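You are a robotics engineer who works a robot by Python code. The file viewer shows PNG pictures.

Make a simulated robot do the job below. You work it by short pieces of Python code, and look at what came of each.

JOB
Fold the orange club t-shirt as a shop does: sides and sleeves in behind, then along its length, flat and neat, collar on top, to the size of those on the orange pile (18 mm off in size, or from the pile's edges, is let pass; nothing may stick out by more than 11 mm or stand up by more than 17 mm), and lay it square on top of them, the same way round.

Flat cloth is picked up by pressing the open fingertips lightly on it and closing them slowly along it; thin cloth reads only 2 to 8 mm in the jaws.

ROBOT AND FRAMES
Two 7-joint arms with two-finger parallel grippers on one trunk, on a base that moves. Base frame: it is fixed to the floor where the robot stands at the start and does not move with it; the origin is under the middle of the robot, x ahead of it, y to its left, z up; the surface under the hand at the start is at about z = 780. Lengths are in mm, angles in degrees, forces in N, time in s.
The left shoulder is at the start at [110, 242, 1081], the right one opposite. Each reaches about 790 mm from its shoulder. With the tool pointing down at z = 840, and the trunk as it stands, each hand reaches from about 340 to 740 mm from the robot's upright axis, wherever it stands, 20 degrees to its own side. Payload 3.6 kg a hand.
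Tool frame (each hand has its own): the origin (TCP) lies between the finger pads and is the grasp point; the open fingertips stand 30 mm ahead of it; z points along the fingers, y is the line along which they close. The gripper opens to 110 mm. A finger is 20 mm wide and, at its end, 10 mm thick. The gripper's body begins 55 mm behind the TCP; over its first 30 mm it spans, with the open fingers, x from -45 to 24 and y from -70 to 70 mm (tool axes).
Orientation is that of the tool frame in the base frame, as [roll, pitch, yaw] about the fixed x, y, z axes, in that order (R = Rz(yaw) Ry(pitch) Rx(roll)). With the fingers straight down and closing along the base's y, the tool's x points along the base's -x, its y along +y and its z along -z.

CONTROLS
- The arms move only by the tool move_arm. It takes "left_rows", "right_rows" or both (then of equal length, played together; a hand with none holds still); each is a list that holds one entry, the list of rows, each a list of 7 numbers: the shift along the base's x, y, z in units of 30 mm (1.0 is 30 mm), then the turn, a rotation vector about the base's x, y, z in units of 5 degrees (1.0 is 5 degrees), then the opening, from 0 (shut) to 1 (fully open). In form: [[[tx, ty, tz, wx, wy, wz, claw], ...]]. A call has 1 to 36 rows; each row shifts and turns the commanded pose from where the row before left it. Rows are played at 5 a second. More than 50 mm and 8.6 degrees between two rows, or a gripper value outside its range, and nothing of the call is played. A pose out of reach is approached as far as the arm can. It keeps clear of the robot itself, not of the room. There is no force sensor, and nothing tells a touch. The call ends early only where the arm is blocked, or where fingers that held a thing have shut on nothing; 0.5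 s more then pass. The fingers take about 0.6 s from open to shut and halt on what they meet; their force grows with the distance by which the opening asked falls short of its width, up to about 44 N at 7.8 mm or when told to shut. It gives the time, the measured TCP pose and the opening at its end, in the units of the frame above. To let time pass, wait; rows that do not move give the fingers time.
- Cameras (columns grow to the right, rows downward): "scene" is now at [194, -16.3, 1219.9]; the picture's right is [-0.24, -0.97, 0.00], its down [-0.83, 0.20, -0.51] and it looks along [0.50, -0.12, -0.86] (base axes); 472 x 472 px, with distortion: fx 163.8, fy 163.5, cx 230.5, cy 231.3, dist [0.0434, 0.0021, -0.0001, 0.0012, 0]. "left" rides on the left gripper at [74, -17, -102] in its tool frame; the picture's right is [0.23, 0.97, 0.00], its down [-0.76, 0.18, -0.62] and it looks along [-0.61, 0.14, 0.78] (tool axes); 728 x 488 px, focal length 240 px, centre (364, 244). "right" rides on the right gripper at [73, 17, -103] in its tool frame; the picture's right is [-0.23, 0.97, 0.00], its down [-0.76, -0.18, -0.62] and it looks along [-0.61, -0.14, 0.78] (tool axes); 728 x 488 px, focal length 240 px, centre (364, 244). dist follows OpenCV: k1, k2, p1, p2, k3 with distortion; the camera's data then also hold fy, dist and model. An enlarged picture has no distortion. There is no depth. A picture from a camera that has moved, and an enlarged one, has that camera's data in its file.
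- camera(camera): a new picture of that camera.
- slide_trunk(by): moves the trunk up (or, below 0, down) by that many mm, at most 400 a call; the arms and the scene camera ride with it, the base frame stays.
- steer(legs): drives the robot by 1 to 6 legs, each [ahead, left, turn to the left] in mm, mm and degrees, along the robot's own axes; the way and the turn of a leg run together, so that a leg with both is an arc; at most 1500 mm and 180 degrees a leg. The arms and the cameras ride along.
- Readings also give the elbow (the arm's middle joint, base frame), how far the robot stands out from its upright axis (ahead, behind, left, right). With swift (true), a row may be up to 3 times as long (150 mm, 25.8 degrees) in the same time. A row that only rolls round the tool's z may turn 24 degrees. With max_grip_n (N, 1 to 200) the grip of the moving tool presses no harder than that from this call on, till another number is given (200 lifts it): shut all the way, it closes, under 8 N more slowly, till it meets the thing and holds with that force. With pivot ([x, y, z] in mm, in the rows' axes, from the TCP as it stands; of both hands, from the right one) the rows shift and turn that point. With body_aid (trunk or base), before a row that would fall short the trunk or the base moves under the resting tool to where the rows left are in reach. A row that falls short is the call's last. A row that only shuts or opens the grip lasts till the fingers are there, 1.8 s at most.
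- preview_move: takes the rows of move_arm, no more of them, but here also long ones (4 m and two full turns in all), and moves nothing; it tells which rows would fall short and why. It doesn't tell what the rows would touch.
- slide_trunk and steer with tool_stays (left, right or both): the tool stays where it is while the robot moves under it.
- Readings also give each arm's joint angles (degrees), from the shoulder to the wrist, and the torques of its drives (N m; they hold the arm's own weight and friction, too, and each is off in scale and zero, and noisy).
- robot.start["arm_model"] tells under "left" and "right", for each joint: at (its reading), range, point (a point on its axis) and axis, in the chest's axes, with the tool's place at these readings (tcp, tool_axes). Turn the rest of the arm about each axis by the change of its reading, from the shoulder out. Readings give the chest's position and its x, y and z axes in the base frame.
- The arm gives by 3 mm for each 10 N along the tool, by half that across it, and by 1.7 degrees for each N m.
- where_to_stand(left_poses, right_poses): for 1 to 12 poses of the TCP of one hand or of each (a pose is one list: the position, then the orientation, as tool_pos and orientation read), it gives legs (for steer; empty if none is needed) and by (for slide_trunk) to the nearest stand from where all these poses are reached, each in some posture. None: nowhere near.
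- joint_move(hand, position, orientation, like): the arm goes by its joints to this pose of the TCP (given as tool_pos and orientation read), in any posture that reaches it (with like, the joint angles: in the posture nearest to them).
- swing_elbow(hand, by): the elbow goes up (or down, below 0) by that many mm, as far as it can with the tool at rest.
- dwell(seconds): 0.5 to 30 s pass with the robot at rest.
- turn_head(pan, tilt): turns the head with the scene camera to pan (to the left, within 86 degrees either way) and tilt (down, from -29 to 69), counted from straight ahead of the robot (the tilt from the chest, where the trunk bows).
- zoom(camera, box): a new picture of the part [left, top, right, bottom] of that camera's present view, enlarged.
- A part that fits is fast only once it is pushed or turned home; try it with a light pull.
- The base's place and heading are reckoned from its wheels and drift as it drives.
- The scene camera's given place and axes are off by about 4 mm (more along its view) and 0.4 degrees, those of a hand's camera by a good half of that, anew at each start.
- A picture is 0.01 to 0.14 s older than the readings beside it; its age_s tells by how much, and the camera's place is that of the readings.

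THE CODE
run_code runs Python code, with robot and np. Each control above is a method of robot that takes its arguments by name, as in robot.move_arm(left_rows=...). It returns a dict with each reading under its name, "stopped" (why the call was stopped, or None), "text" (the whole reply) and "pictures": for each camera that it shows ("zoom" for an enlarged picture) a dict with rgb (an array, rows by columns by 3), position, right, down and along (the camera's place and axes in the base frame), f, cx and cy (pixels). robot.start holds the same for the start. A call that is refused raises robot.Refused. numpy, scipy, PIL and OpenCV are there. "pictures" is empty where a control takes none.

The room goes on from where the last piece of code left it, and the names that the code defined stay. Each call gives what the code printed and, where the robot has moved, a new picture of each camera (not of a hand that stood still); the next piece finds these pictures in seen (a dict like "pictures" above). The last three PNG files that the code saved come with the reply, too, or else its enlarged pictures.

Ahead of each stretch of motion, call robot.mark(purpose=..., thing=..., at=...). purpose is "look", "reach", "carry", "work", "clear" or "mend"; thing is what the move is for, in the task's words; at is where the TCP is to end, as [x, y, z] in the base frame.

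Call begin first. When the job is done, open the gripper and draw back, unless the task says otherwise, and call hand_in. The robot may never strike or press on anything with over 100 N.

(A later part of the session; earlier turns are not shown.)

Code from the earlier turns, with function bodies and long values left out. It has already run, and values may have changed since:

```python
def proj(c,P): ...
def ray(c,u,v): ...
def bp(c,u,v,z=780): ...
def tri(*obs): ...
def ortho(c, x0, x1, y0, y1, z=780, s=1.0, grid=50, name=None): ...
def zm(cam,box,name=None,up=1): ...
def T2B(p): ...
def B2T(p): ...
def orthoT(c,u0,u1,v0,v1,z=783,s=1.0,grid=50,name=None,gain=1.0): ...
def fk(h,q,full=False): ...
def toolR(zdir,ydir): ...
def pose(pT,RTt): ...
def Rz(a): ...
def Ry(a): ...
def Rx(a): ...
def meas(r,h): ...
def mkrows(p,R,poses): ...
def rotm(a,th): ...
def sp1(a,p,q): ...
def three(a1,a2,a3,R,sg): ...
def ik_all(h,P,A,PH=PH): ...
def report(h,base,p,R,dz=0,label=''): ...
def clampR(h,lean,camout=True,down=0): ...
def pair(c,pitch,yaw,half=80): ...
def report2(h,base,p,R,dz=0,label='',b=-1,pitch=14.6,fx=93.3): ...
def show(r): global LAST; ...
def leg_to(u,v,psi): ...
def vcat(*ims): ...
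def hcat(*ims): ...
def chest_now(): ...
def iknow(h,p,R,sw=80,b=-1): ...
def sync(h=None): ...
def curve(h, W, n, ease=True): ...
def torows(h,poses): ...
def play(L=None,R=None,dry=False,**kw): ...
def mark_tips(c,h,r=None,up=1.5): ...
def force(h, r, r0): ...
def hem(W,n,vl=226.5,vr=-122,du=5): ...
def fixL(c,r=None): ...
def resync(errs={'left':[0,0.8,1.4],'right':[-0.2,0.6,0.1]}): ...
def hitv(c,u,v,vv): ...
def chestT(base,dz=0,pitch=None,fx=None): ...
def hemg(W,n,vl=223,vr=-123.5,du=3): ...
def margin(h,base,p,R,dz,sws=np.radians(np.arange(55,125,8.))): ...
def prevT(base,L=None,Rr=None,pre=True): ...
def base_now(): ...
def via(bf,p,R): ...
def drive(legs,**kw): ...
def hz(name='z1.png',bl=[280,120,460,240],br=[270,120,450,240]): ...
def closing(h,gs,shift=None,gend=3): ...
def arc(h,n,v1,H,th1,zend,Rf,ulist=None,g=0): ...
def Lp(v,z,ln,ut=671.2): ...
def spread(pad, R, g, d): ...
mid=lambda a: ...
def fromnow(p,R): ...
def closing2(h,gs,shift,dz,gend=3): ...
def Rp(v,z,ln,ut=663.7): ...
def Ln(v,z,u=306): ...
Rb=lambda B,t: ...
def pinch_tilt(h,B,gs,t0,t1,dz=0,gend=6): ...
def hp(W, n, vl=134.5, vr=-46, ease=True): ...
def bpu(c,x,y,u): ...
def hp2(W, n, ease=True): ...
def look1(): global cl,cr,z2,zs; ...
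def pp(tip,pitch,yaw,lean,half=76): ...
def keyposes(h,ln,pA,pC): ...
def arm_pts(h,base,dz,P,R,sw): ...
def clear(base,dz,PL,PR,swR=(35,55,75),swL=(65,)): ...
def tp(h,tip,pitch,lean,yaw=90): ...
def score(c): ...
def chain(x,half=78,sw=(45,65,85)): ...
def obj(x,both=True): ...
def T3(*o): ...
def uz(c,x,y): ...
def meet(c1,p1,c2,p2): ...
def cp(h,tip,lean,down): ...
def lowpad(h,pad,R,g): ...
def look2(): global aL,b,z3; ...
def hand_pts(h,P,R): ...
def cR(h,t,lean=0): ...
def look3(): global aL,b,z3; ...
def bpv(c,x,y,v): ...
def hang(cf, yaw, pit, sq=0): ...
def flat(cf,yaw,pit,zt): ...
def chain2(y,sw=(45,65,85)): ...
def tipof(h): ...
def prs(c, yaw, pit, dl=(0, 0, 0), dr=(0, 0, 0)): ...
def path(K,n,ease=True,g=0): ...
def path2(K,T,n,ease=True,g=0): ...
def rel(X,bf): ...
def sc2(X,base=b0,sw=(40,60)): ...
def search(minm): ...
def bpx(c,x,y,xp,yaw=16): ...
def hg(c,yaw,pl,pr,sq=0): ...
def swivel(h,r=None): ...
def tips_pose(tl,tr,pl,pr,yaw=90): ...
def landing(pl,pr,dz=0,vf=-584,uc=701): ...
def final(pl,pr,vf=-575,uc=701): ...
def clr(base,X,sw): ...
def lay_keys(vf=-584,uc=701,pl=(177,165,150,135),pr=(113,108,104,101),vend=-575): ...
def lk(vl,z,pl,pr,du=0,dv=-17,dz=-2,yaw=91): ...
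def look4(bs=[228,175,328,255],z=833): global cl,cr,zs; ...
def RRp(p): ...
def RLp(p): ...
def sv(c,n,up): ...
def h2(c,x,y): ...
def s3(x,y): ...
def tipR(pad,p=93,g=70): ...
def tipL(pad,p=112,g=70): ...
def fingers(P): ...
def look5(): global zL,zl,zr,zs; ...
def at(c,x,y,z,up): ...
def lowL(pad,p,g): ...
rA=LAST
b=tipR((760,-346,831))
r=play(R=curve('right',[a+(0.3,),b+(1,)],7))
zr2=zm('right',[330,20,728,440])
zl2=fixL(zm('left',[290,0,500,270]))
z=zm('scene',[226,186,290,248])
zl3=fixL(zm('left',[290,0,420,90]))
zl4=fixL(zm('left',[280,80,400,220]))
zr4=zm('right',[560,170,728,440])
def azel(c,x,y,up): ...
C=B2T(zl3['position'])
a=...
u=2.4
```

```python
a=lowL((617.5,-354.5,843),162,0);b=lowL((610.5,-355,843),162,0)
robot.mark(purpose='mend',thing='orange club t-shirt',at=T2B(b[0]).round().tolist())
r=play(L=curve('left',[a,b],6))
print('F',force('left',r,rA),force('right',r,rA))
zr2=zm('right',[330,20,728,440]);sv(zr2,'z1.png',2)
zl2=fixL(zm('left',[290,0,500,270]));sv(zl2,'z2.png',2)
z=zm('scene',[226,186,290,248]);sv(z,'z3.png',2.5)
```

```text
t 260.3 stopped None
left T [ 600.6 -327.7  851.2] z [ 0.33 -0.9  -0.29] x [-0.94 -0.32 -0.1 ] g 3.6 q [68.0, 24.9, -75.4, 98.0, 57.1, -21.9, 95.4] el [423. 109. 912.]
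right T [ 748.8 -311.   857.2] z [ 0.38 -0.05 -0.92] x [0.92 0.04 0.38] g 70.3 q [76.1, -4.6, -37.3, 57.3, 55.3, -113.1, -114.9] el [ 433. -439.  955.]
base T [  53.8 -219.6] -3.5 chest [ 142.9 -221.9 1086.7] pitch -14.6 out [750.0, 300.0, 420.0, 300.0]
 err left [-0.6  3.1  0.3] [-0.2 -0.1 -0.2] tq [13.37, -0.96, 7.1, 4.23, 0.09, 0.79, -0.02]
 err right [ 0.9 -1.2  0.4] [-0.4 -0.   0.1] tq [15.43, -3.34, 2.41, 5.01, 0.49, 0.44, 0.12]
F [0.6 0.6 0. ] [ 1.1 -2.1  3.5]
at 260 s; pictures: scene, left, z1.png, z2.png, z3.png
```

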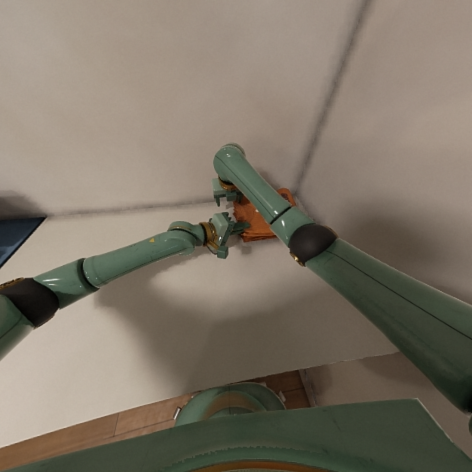

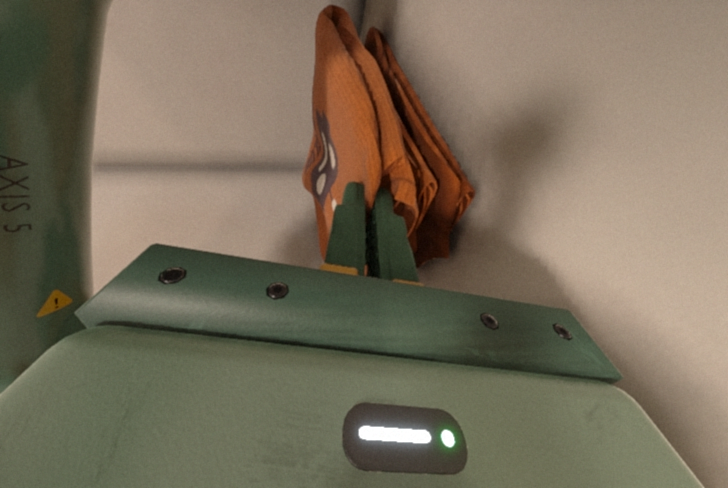

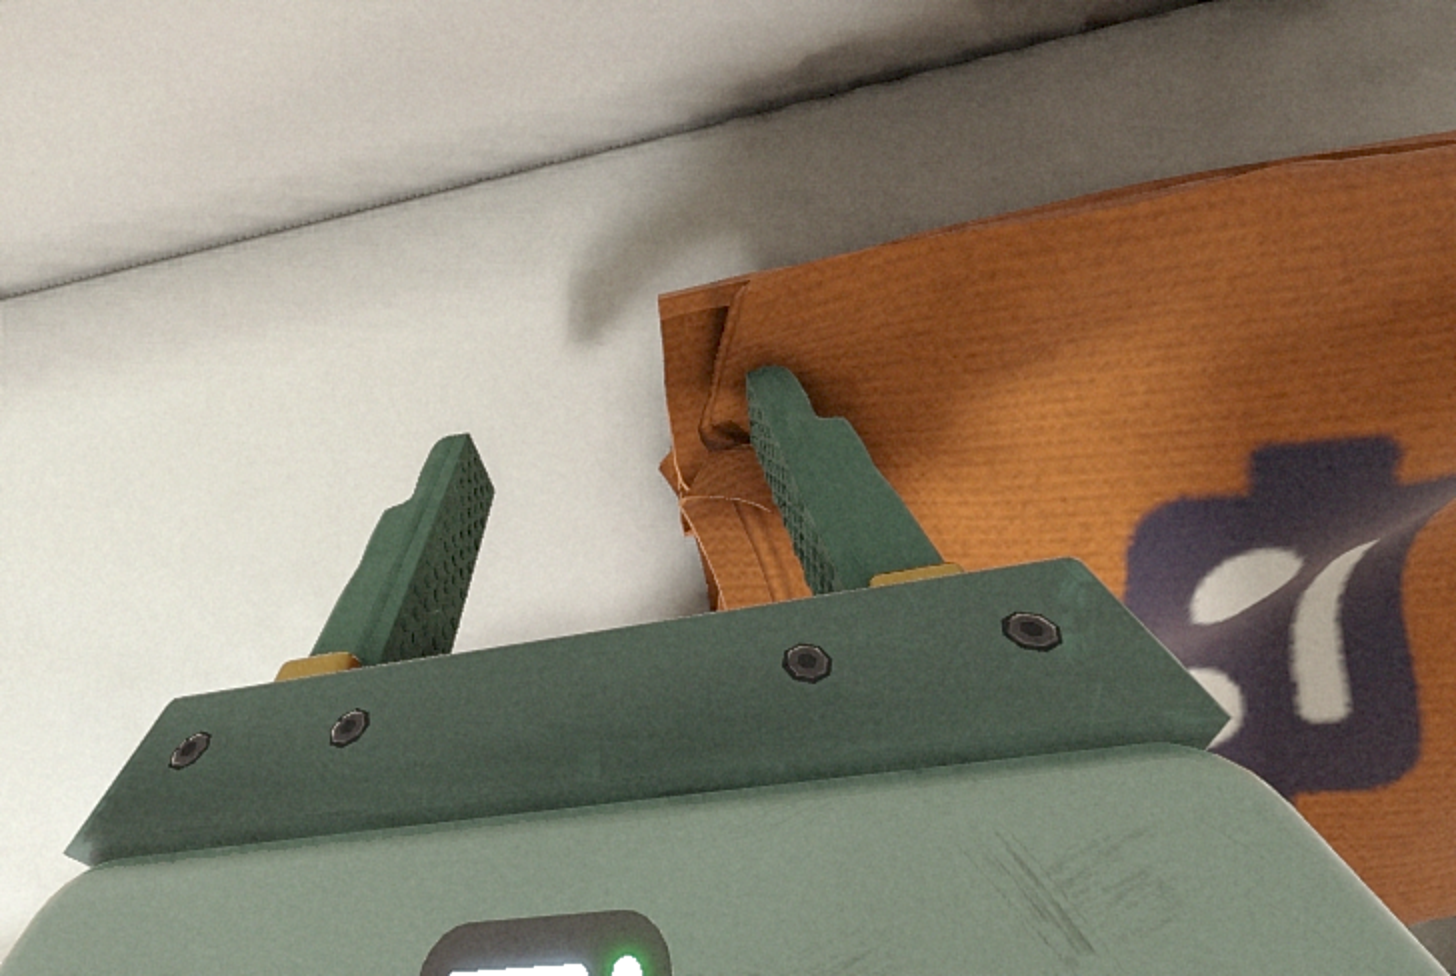

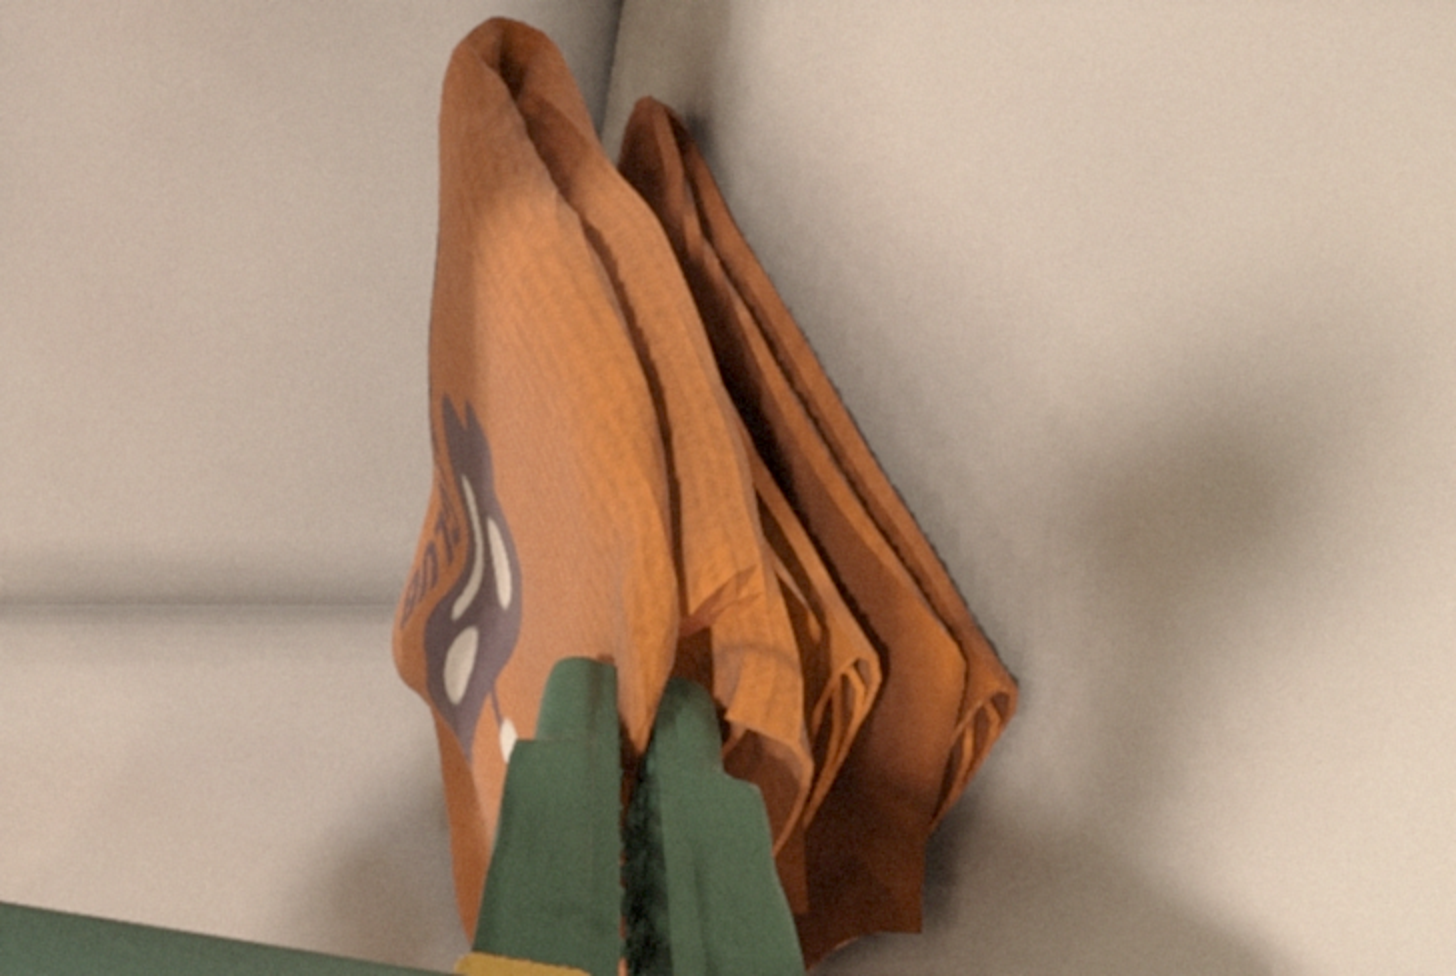

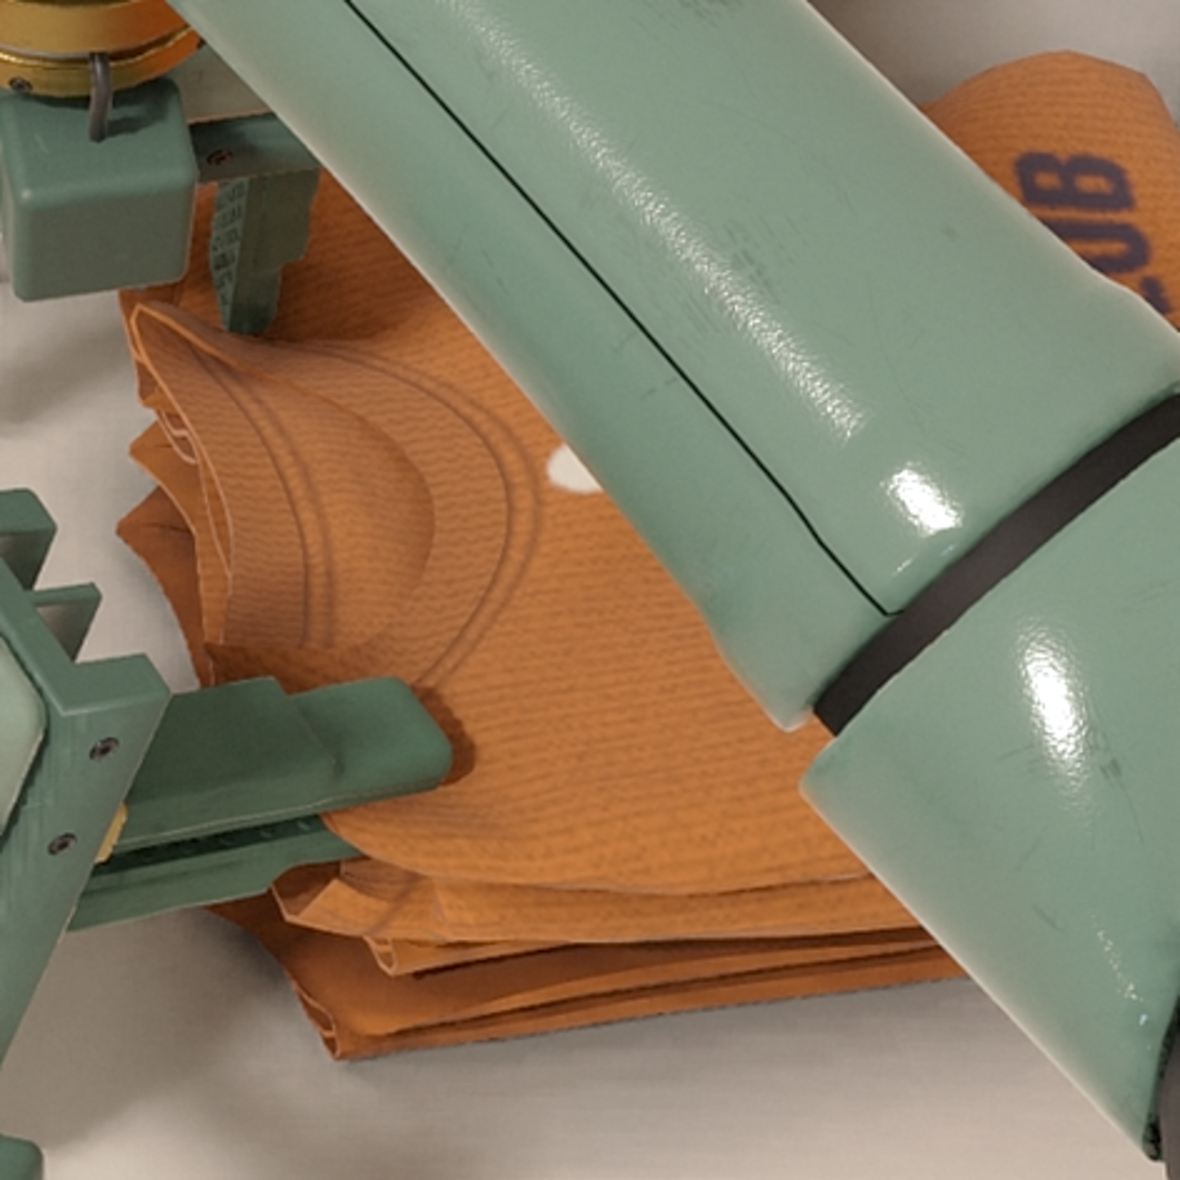

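```python
zl4=fixL(zm('left',[290,120,360,200]));sv(zl4,'z1.png',2.4)
zs4=zm('scene',[270,183,304,217]);sv(zs4,'z2.png',2.4)
zl5=fixL(zm('left',[300,0,420,90]));sv(zl5,'z3.png',2)
```

```text
at 260 s; pictures: z1.png, z2.png, z3.png
```

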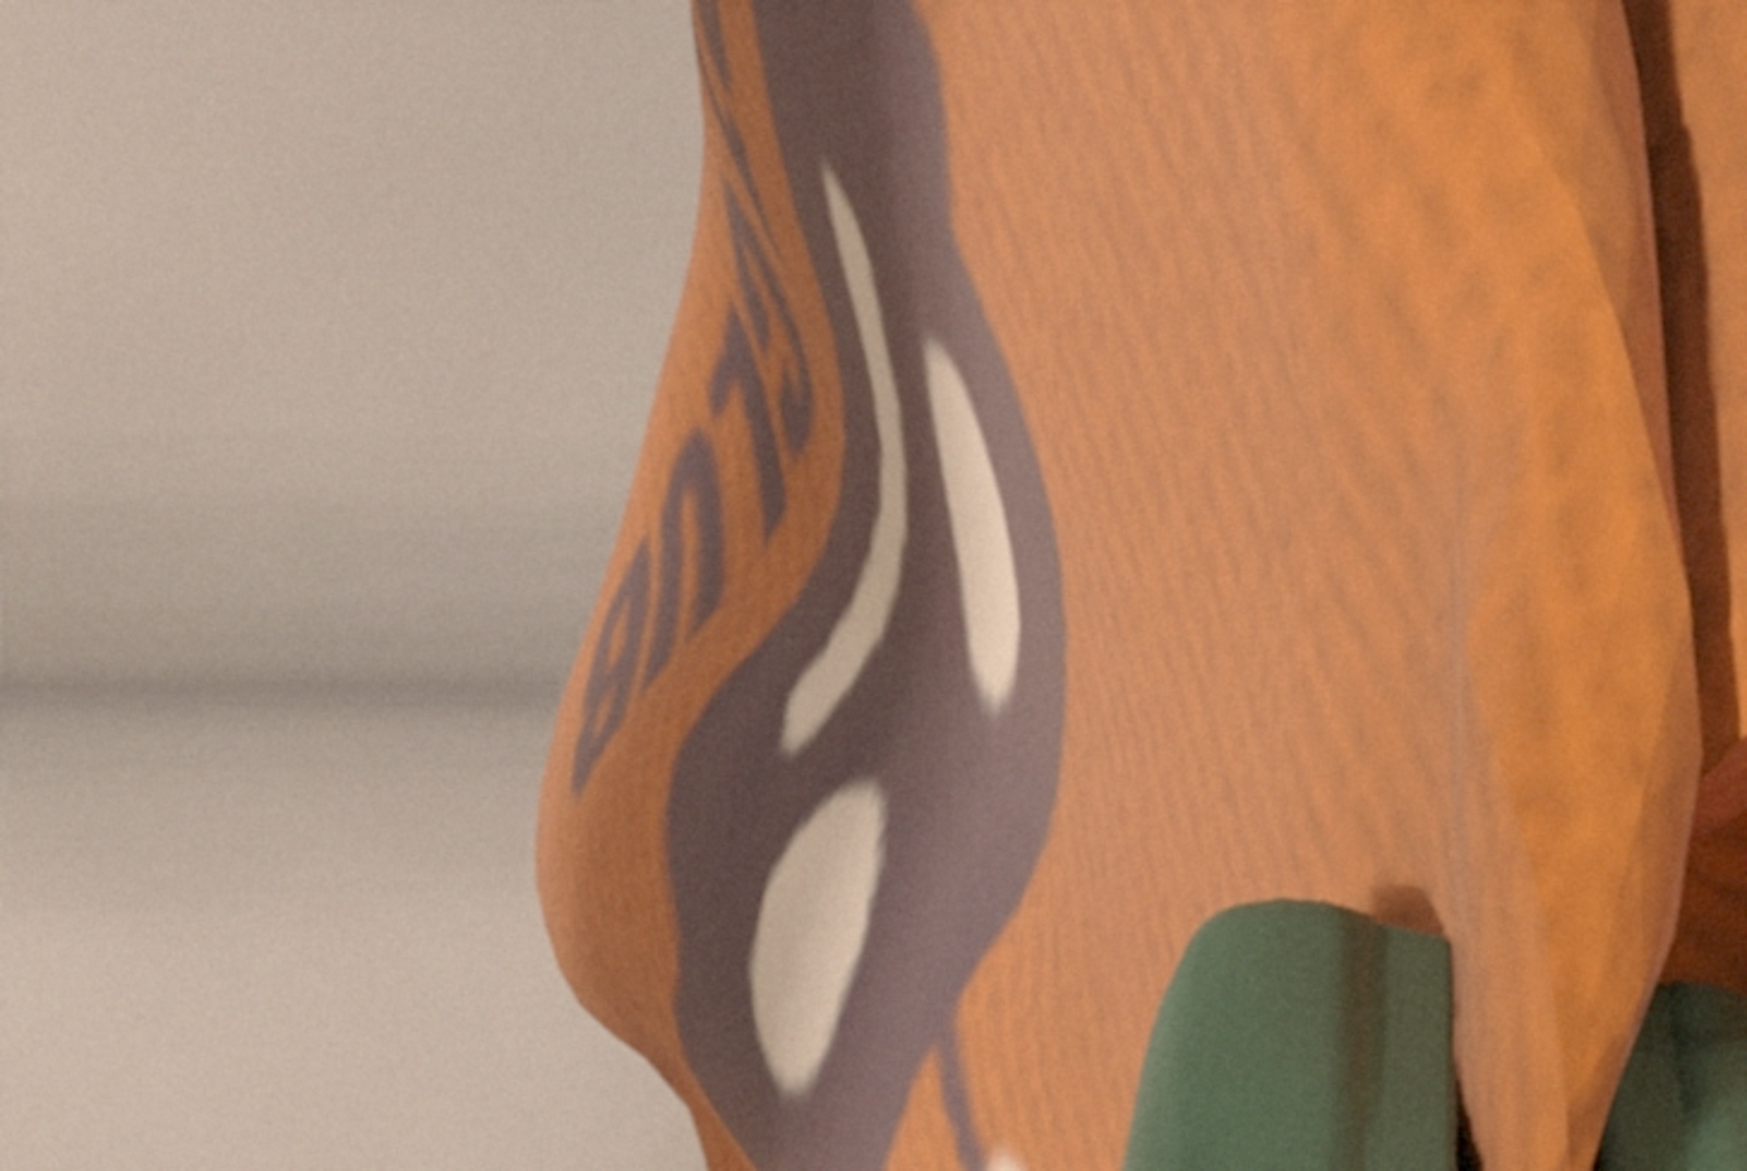

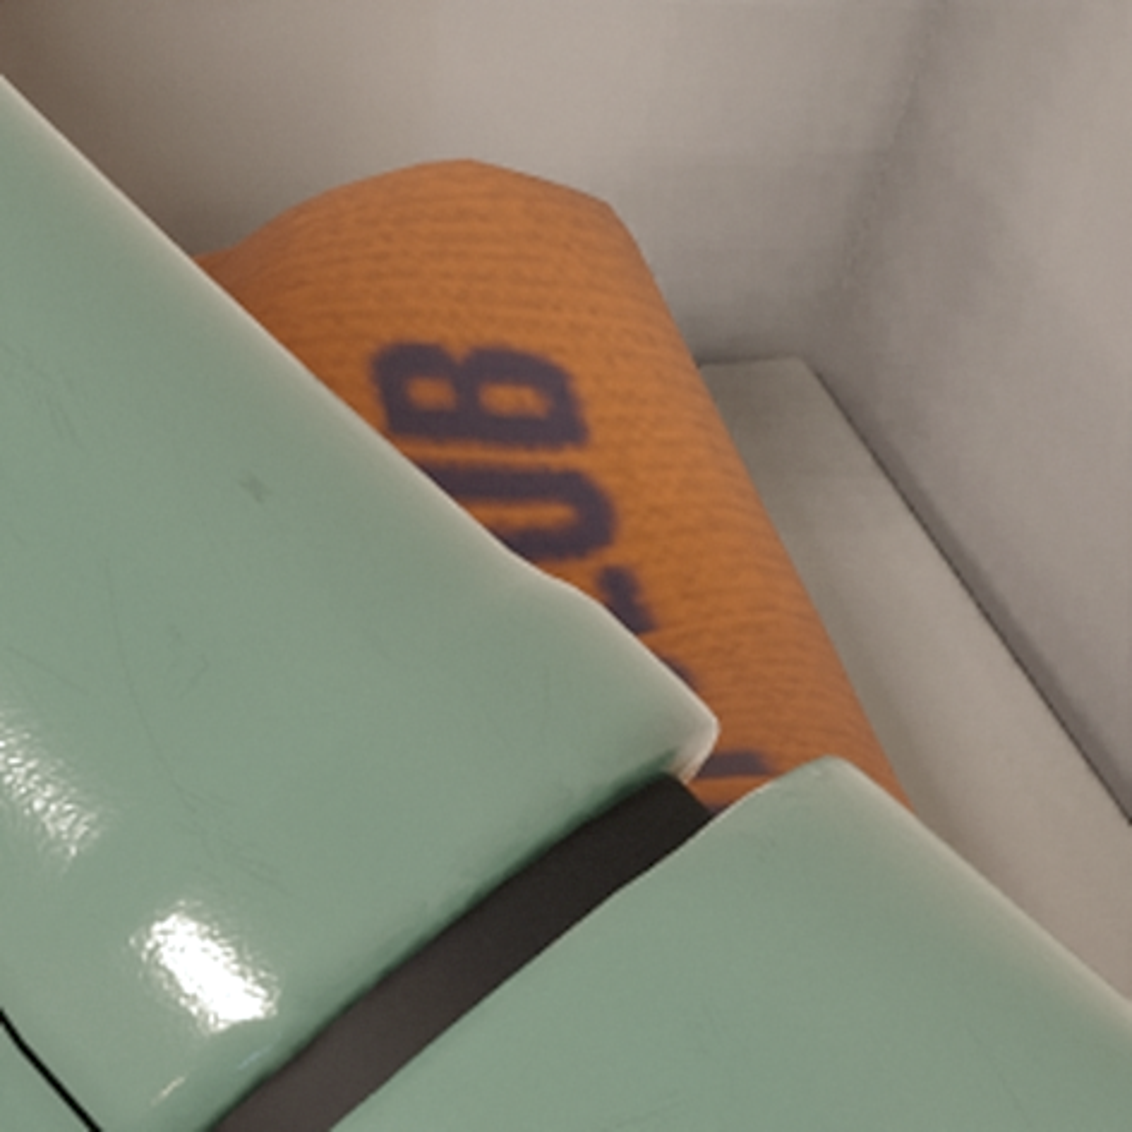

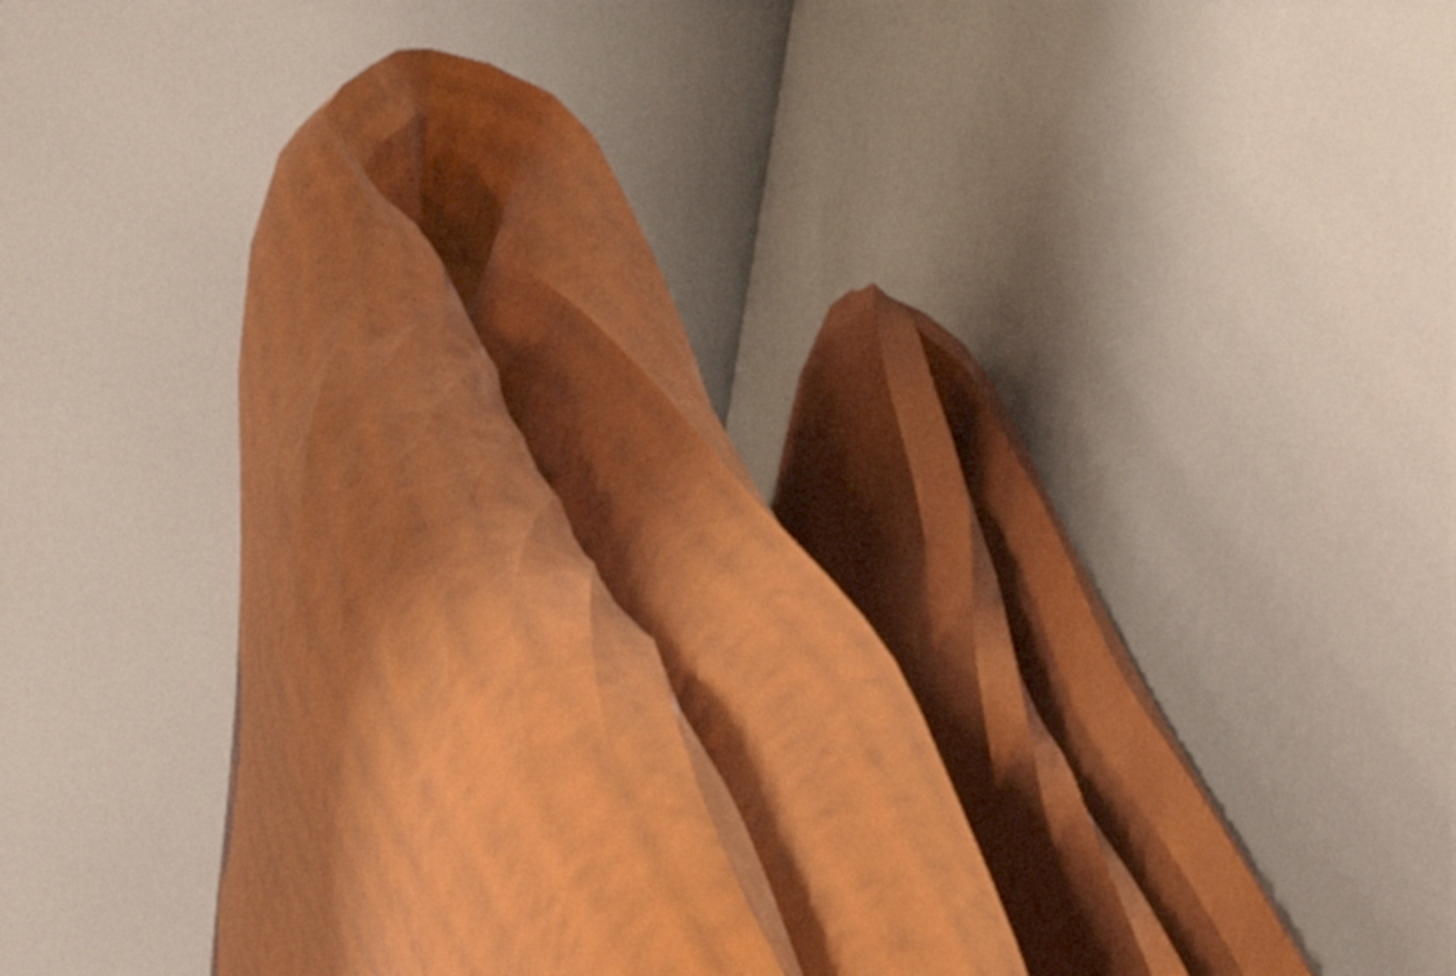

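```python
u=2.4
print('B top far',T3((zl4,578/u,793/u),(zs4,375/u,350/u)))
print('B bottom near',T3((zl4,645/u,540/u),(zs4,588/u,442/u)))
print('L bottom near',T3((zl4,735/u,310/u),(zs4,655/u,630/u)))
C=B2T(zl5['position']);print(C)
for n,p in dict(pilecorner=(872,287),mine_tip=(420,50),mine_low=(575,110),mine_top=(250,240),hemedge=(775,512),hemedge2=(895,655)).items():
    a=azel(zl5,*p,2)
    print(n,a,[ (v,round(C[0]+a[0]*(C[1]-v)),round(C[2]+a[1]*(C[1]-v))) for v in (-500,-540,-570)])
for p in [(537,860),(580,1000),(690,1100),(700,100)]:
    a=azel(zl4,*p,2.4)
    print(p,a,[ (v,round(C[0]+a[0]*(C[1]-v)),round(C[2]+a[1]*(C[1]-v))) for v in (-500,-520,-540,-560)])
```

```text
B top far (array([ 745.7, -515.6,  861.3]), array([1.5, 1.5]))
B bottom near (array([ 736.1, -539.7,  852.6]), array([1.3, 1.3]))
L bottom near (array([ 709.9, -538.7,  845.6]), array([1.5, 1.5]))
[ 501.98553804 -261.95198038  890.99659875]
pilecorner [ 0.29  -0.337] [(-500, 571, 811), (-540, 583, 797), (-570, 591, 787)]
mine_tip [ 0.259 -0.191] [(-500, 564, 846), (-540, 574, 838), (-570, 582, 832)]
mine_low [ 0.264 -0.237] [(-500, 565, 835), (-540, 575, 825), (-570, 583, 818)]
mine_top [ 0.308 -0.146] [(-500, 575, 856), (-540, 588, 850), (-570, 597, 846)]
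hemedge [ 0.351 -0.319] [(-500, 586, 815), (-540, 600, 802), (-570, 610, 793)]
hemedge2 [ 0.386 -0.371] [(-500, 594, 803), (-540, 609, 788), (-570, 621, 777)]
(537, 860) [ 0.986 -0.105] [(-500, 737, 866), (-520, 756, 864), (-540, 776, 862), (-560, 796, 860)]
(580, 1000) [ 1.061 -0.121] [(-500, 755, 862), (-520, 776, 860), (-540, 797, 857), (-560, 818, 855)]
(690, 1100) [ 1.121 -0.167] [(-500, 769, 851), (-520, 791, 848), (-540, 814, 845), (-560, 836, 841)]
(700, 100) [ 0.672 -0.152] [(-500, 662, 855), (-520, 675, 852), (-540, 689, 849), (-560, 702, 846)]
at 260 s; pictures: none, as the robot has not moved
```

```python
b=lowL((617,-359,839.5),162,0)
robot.mark(purpose='mend',thing='orange club t-shirt',at=T2B(b[0]).round().tolist())
r=play(L=curve('left',[b],4))
print('F',force('left',r,rA),force('right',r,rA))
zr2=zm('right',[330,20,728,440]);sv(zr2,'z1.png',2)
zl2=fixL(zm('left',[290,0,500,270]));sv(zl2,'z2.png',2)
z=zm('scene',[226,183,304,248]);sv(z,'z3.png',2.5)
```

```text
t 261.4 stopped None
left T [ 606.2 -331.4  847.8] z [ 0.33 -0.9  -0.29] x [-0.94 -0.31 -0.1 ] g 3.6 q [69.1, 24.0, -76.8, 95.8, 58.6, -20.1, 93.8] el [428. 105. 915.]
right T [ 748.8 -310.5  857.2] z [ 0.38 -0.05 -0.92] x [0.92 0.04 0.38] g 70.3 q [76.1, -4.6, -37.4, 57.3, 55.3, -113.0, -115.0] el [ 433. -439.  955.]
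base T [  53.8 -219.6] -3.5 chest [ 142.8 -221.9 1086.8] pitch -14.6 out [750.0, 300.0, 410.0, 300.0]
 err left [-1.4  3.3  0.4] [-0.3 -0.1 -0.3] tq [13.2, -1.66, 7.27, 3.91, -0.07, 0.5, 0.08]
 err right [ 0.9 -0.7  0.4] [-0.3 -0.   0.2] tq [15.89, -2.94, 2.39, 4.8, 0.46, 0.54, 0.06]
F [-1.5  3.6  1.8] [-0.  -2.2  3.8]
at 263 s; pictures: scene, left, z1.png, z2.png, z3.png
```

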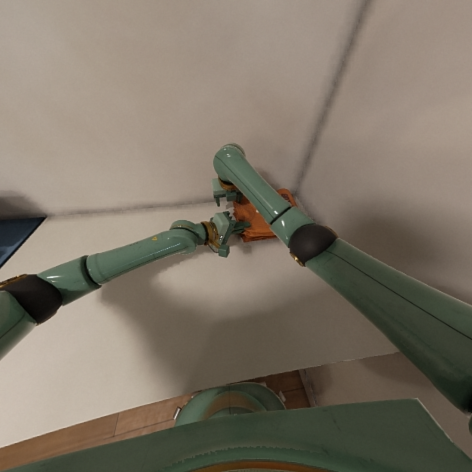

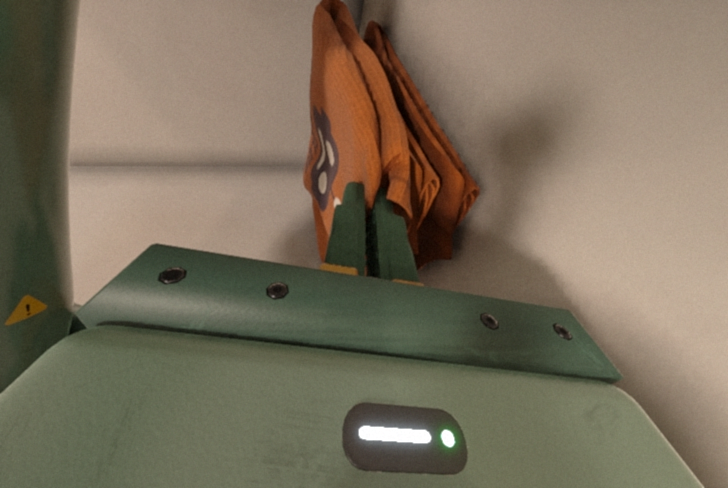

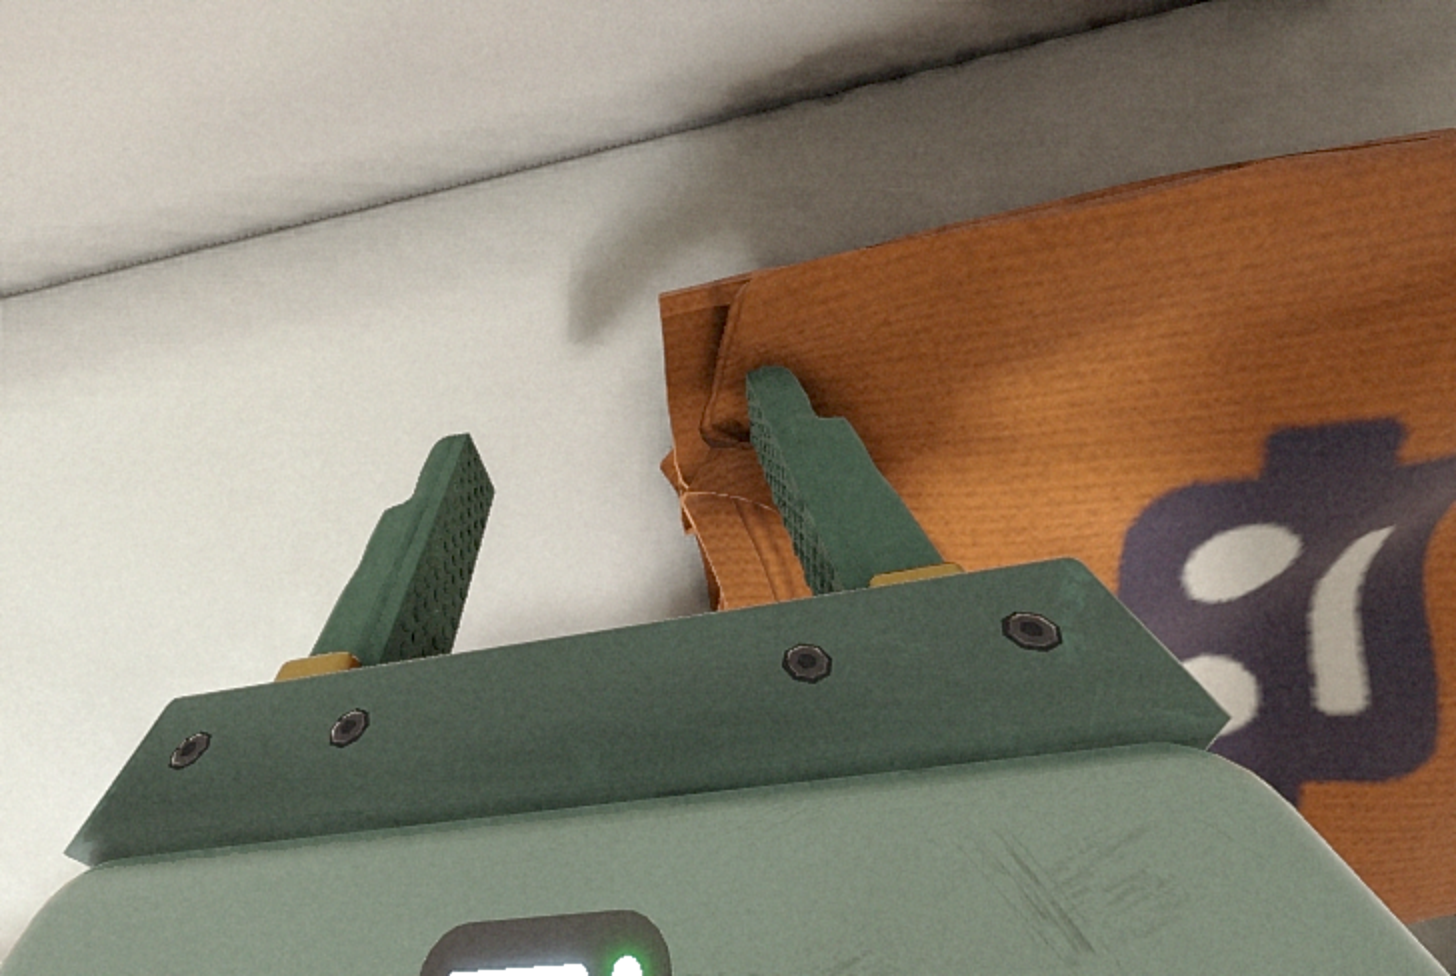

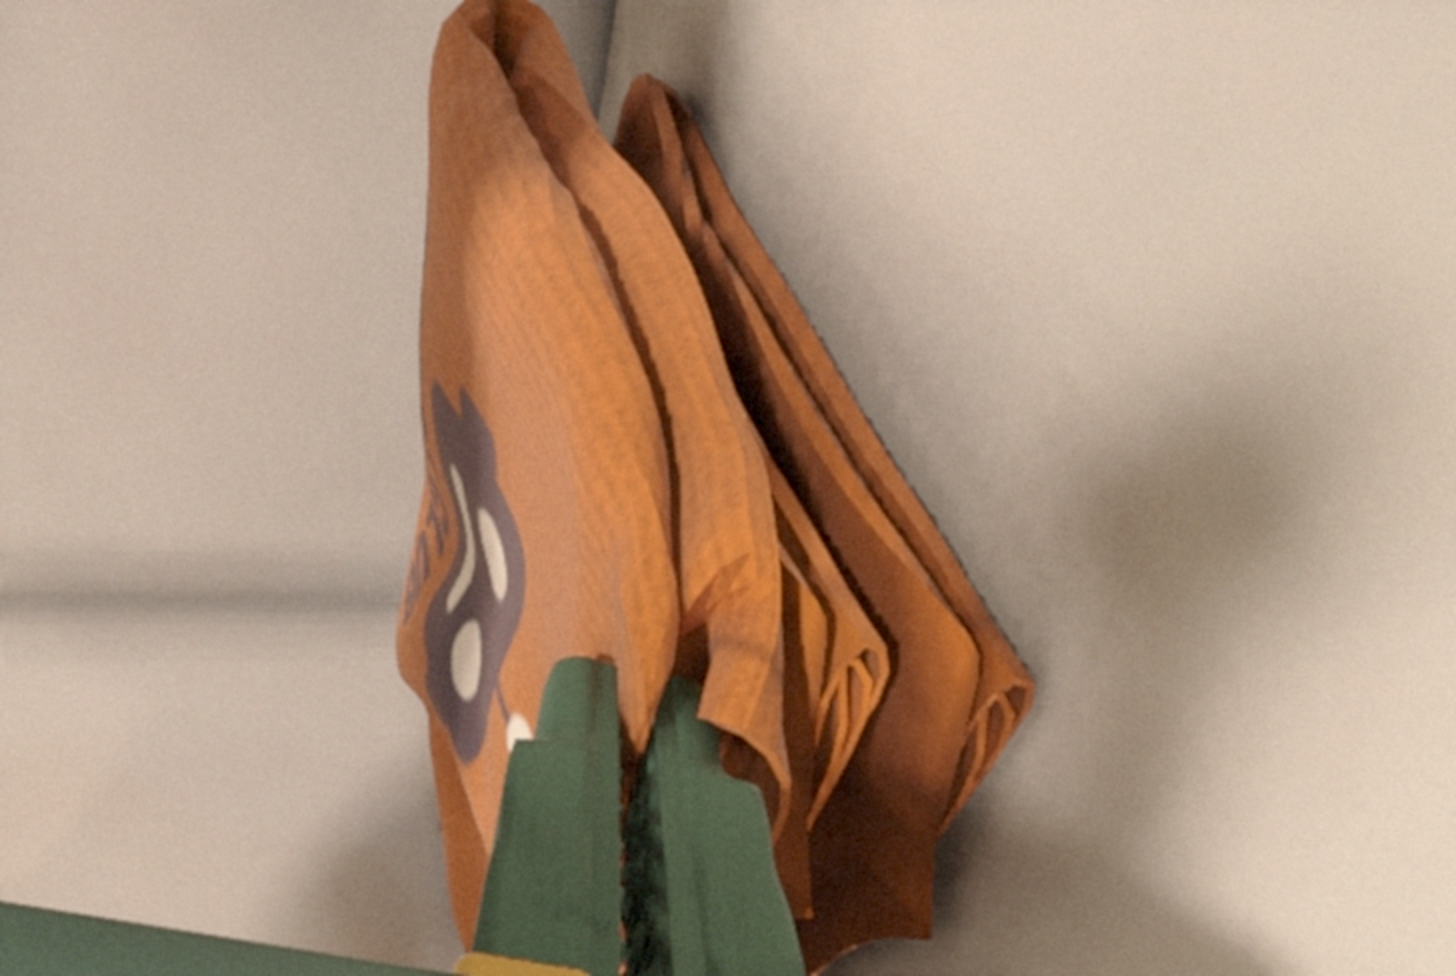

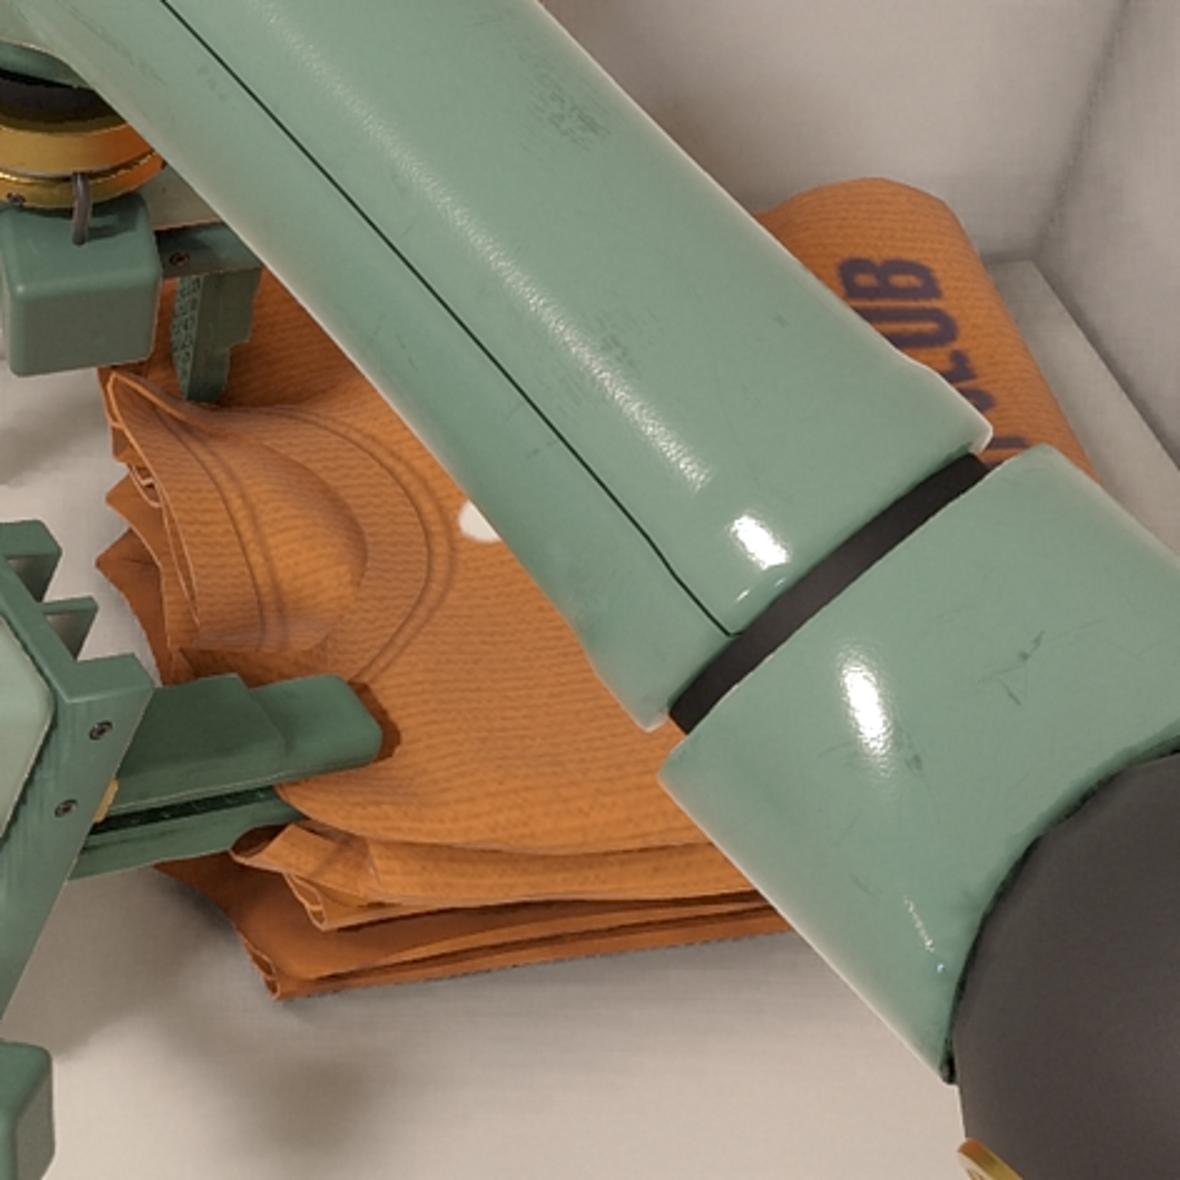

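```python
a=lowL((617,-359,837),162,17);b=lowL((616,-346,836.5),162,21)
robot.mark(purpose='mend',thing='orange club t-shirt',at=T2B(b[0]).round().tolist())
r=play(L=curve('left',[a+(0.4,),b+(1,)],9),R=curve('right',[tipR((760,-346,832))+(0.4,),tipR((760,-340,832))+(1,)],9))
print('F',force('left',r,rA),force('right',r,rA))
zr2=zm('right',[330,20,728,440]);sv(zr2,'z1.png',2)
zl2=fixL(zm('left',[290,0,500,270]));sv(zl2,'z2.png',2)
z=zm('scene',[226,183,304,248]);sv(z,'z3.png',2.5)
```

```text
t 265.6 stopped None
left T [ 605.3 -322.5  855.2] z [ 0.33 -0.9  -0.29] x [-0.94 -0.31 -0.1 ] g 19.9 q [70.0, 25.8, -76.9, 97.8, 59.1, -21.0, 94.8] el [427. 114. 922.]
right T [ 748.3 -305.8  857.5] z [ 0.38 -0.04 -0.92] x [0.92 0.04 0.38] g 70.3 q [76.3, -5.2, -37.6, 56.6, 55.1, -112.7, -114.8] el [ 433. -435.  957.]
base T [  53.8 -219.6] -3.5 chest [ 142.5 -222.2 1087.4] pitch -14.5 out [750.0, 300.0, 420.0, 300.0]
 err left [-1.3  2.4  0.8] [ 0.1 -0.1 -0.2] tq [12.97, -0.6, 7.53, 4.29, -0.02, 0.78, -0.03]
 err right [ 0.4 -2.  -0.3] [-0.2  0.1  0.2] tq [16.35, -3.03, 2.66, 5.23, 0.32, 0.41, 0.08]
F [ 0.7 -0.4 -0.3] [ 0.8 -1.7  2.3]
at 266 s; pictures: scene, right, left, z1.png, z2.png, z3.png
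```

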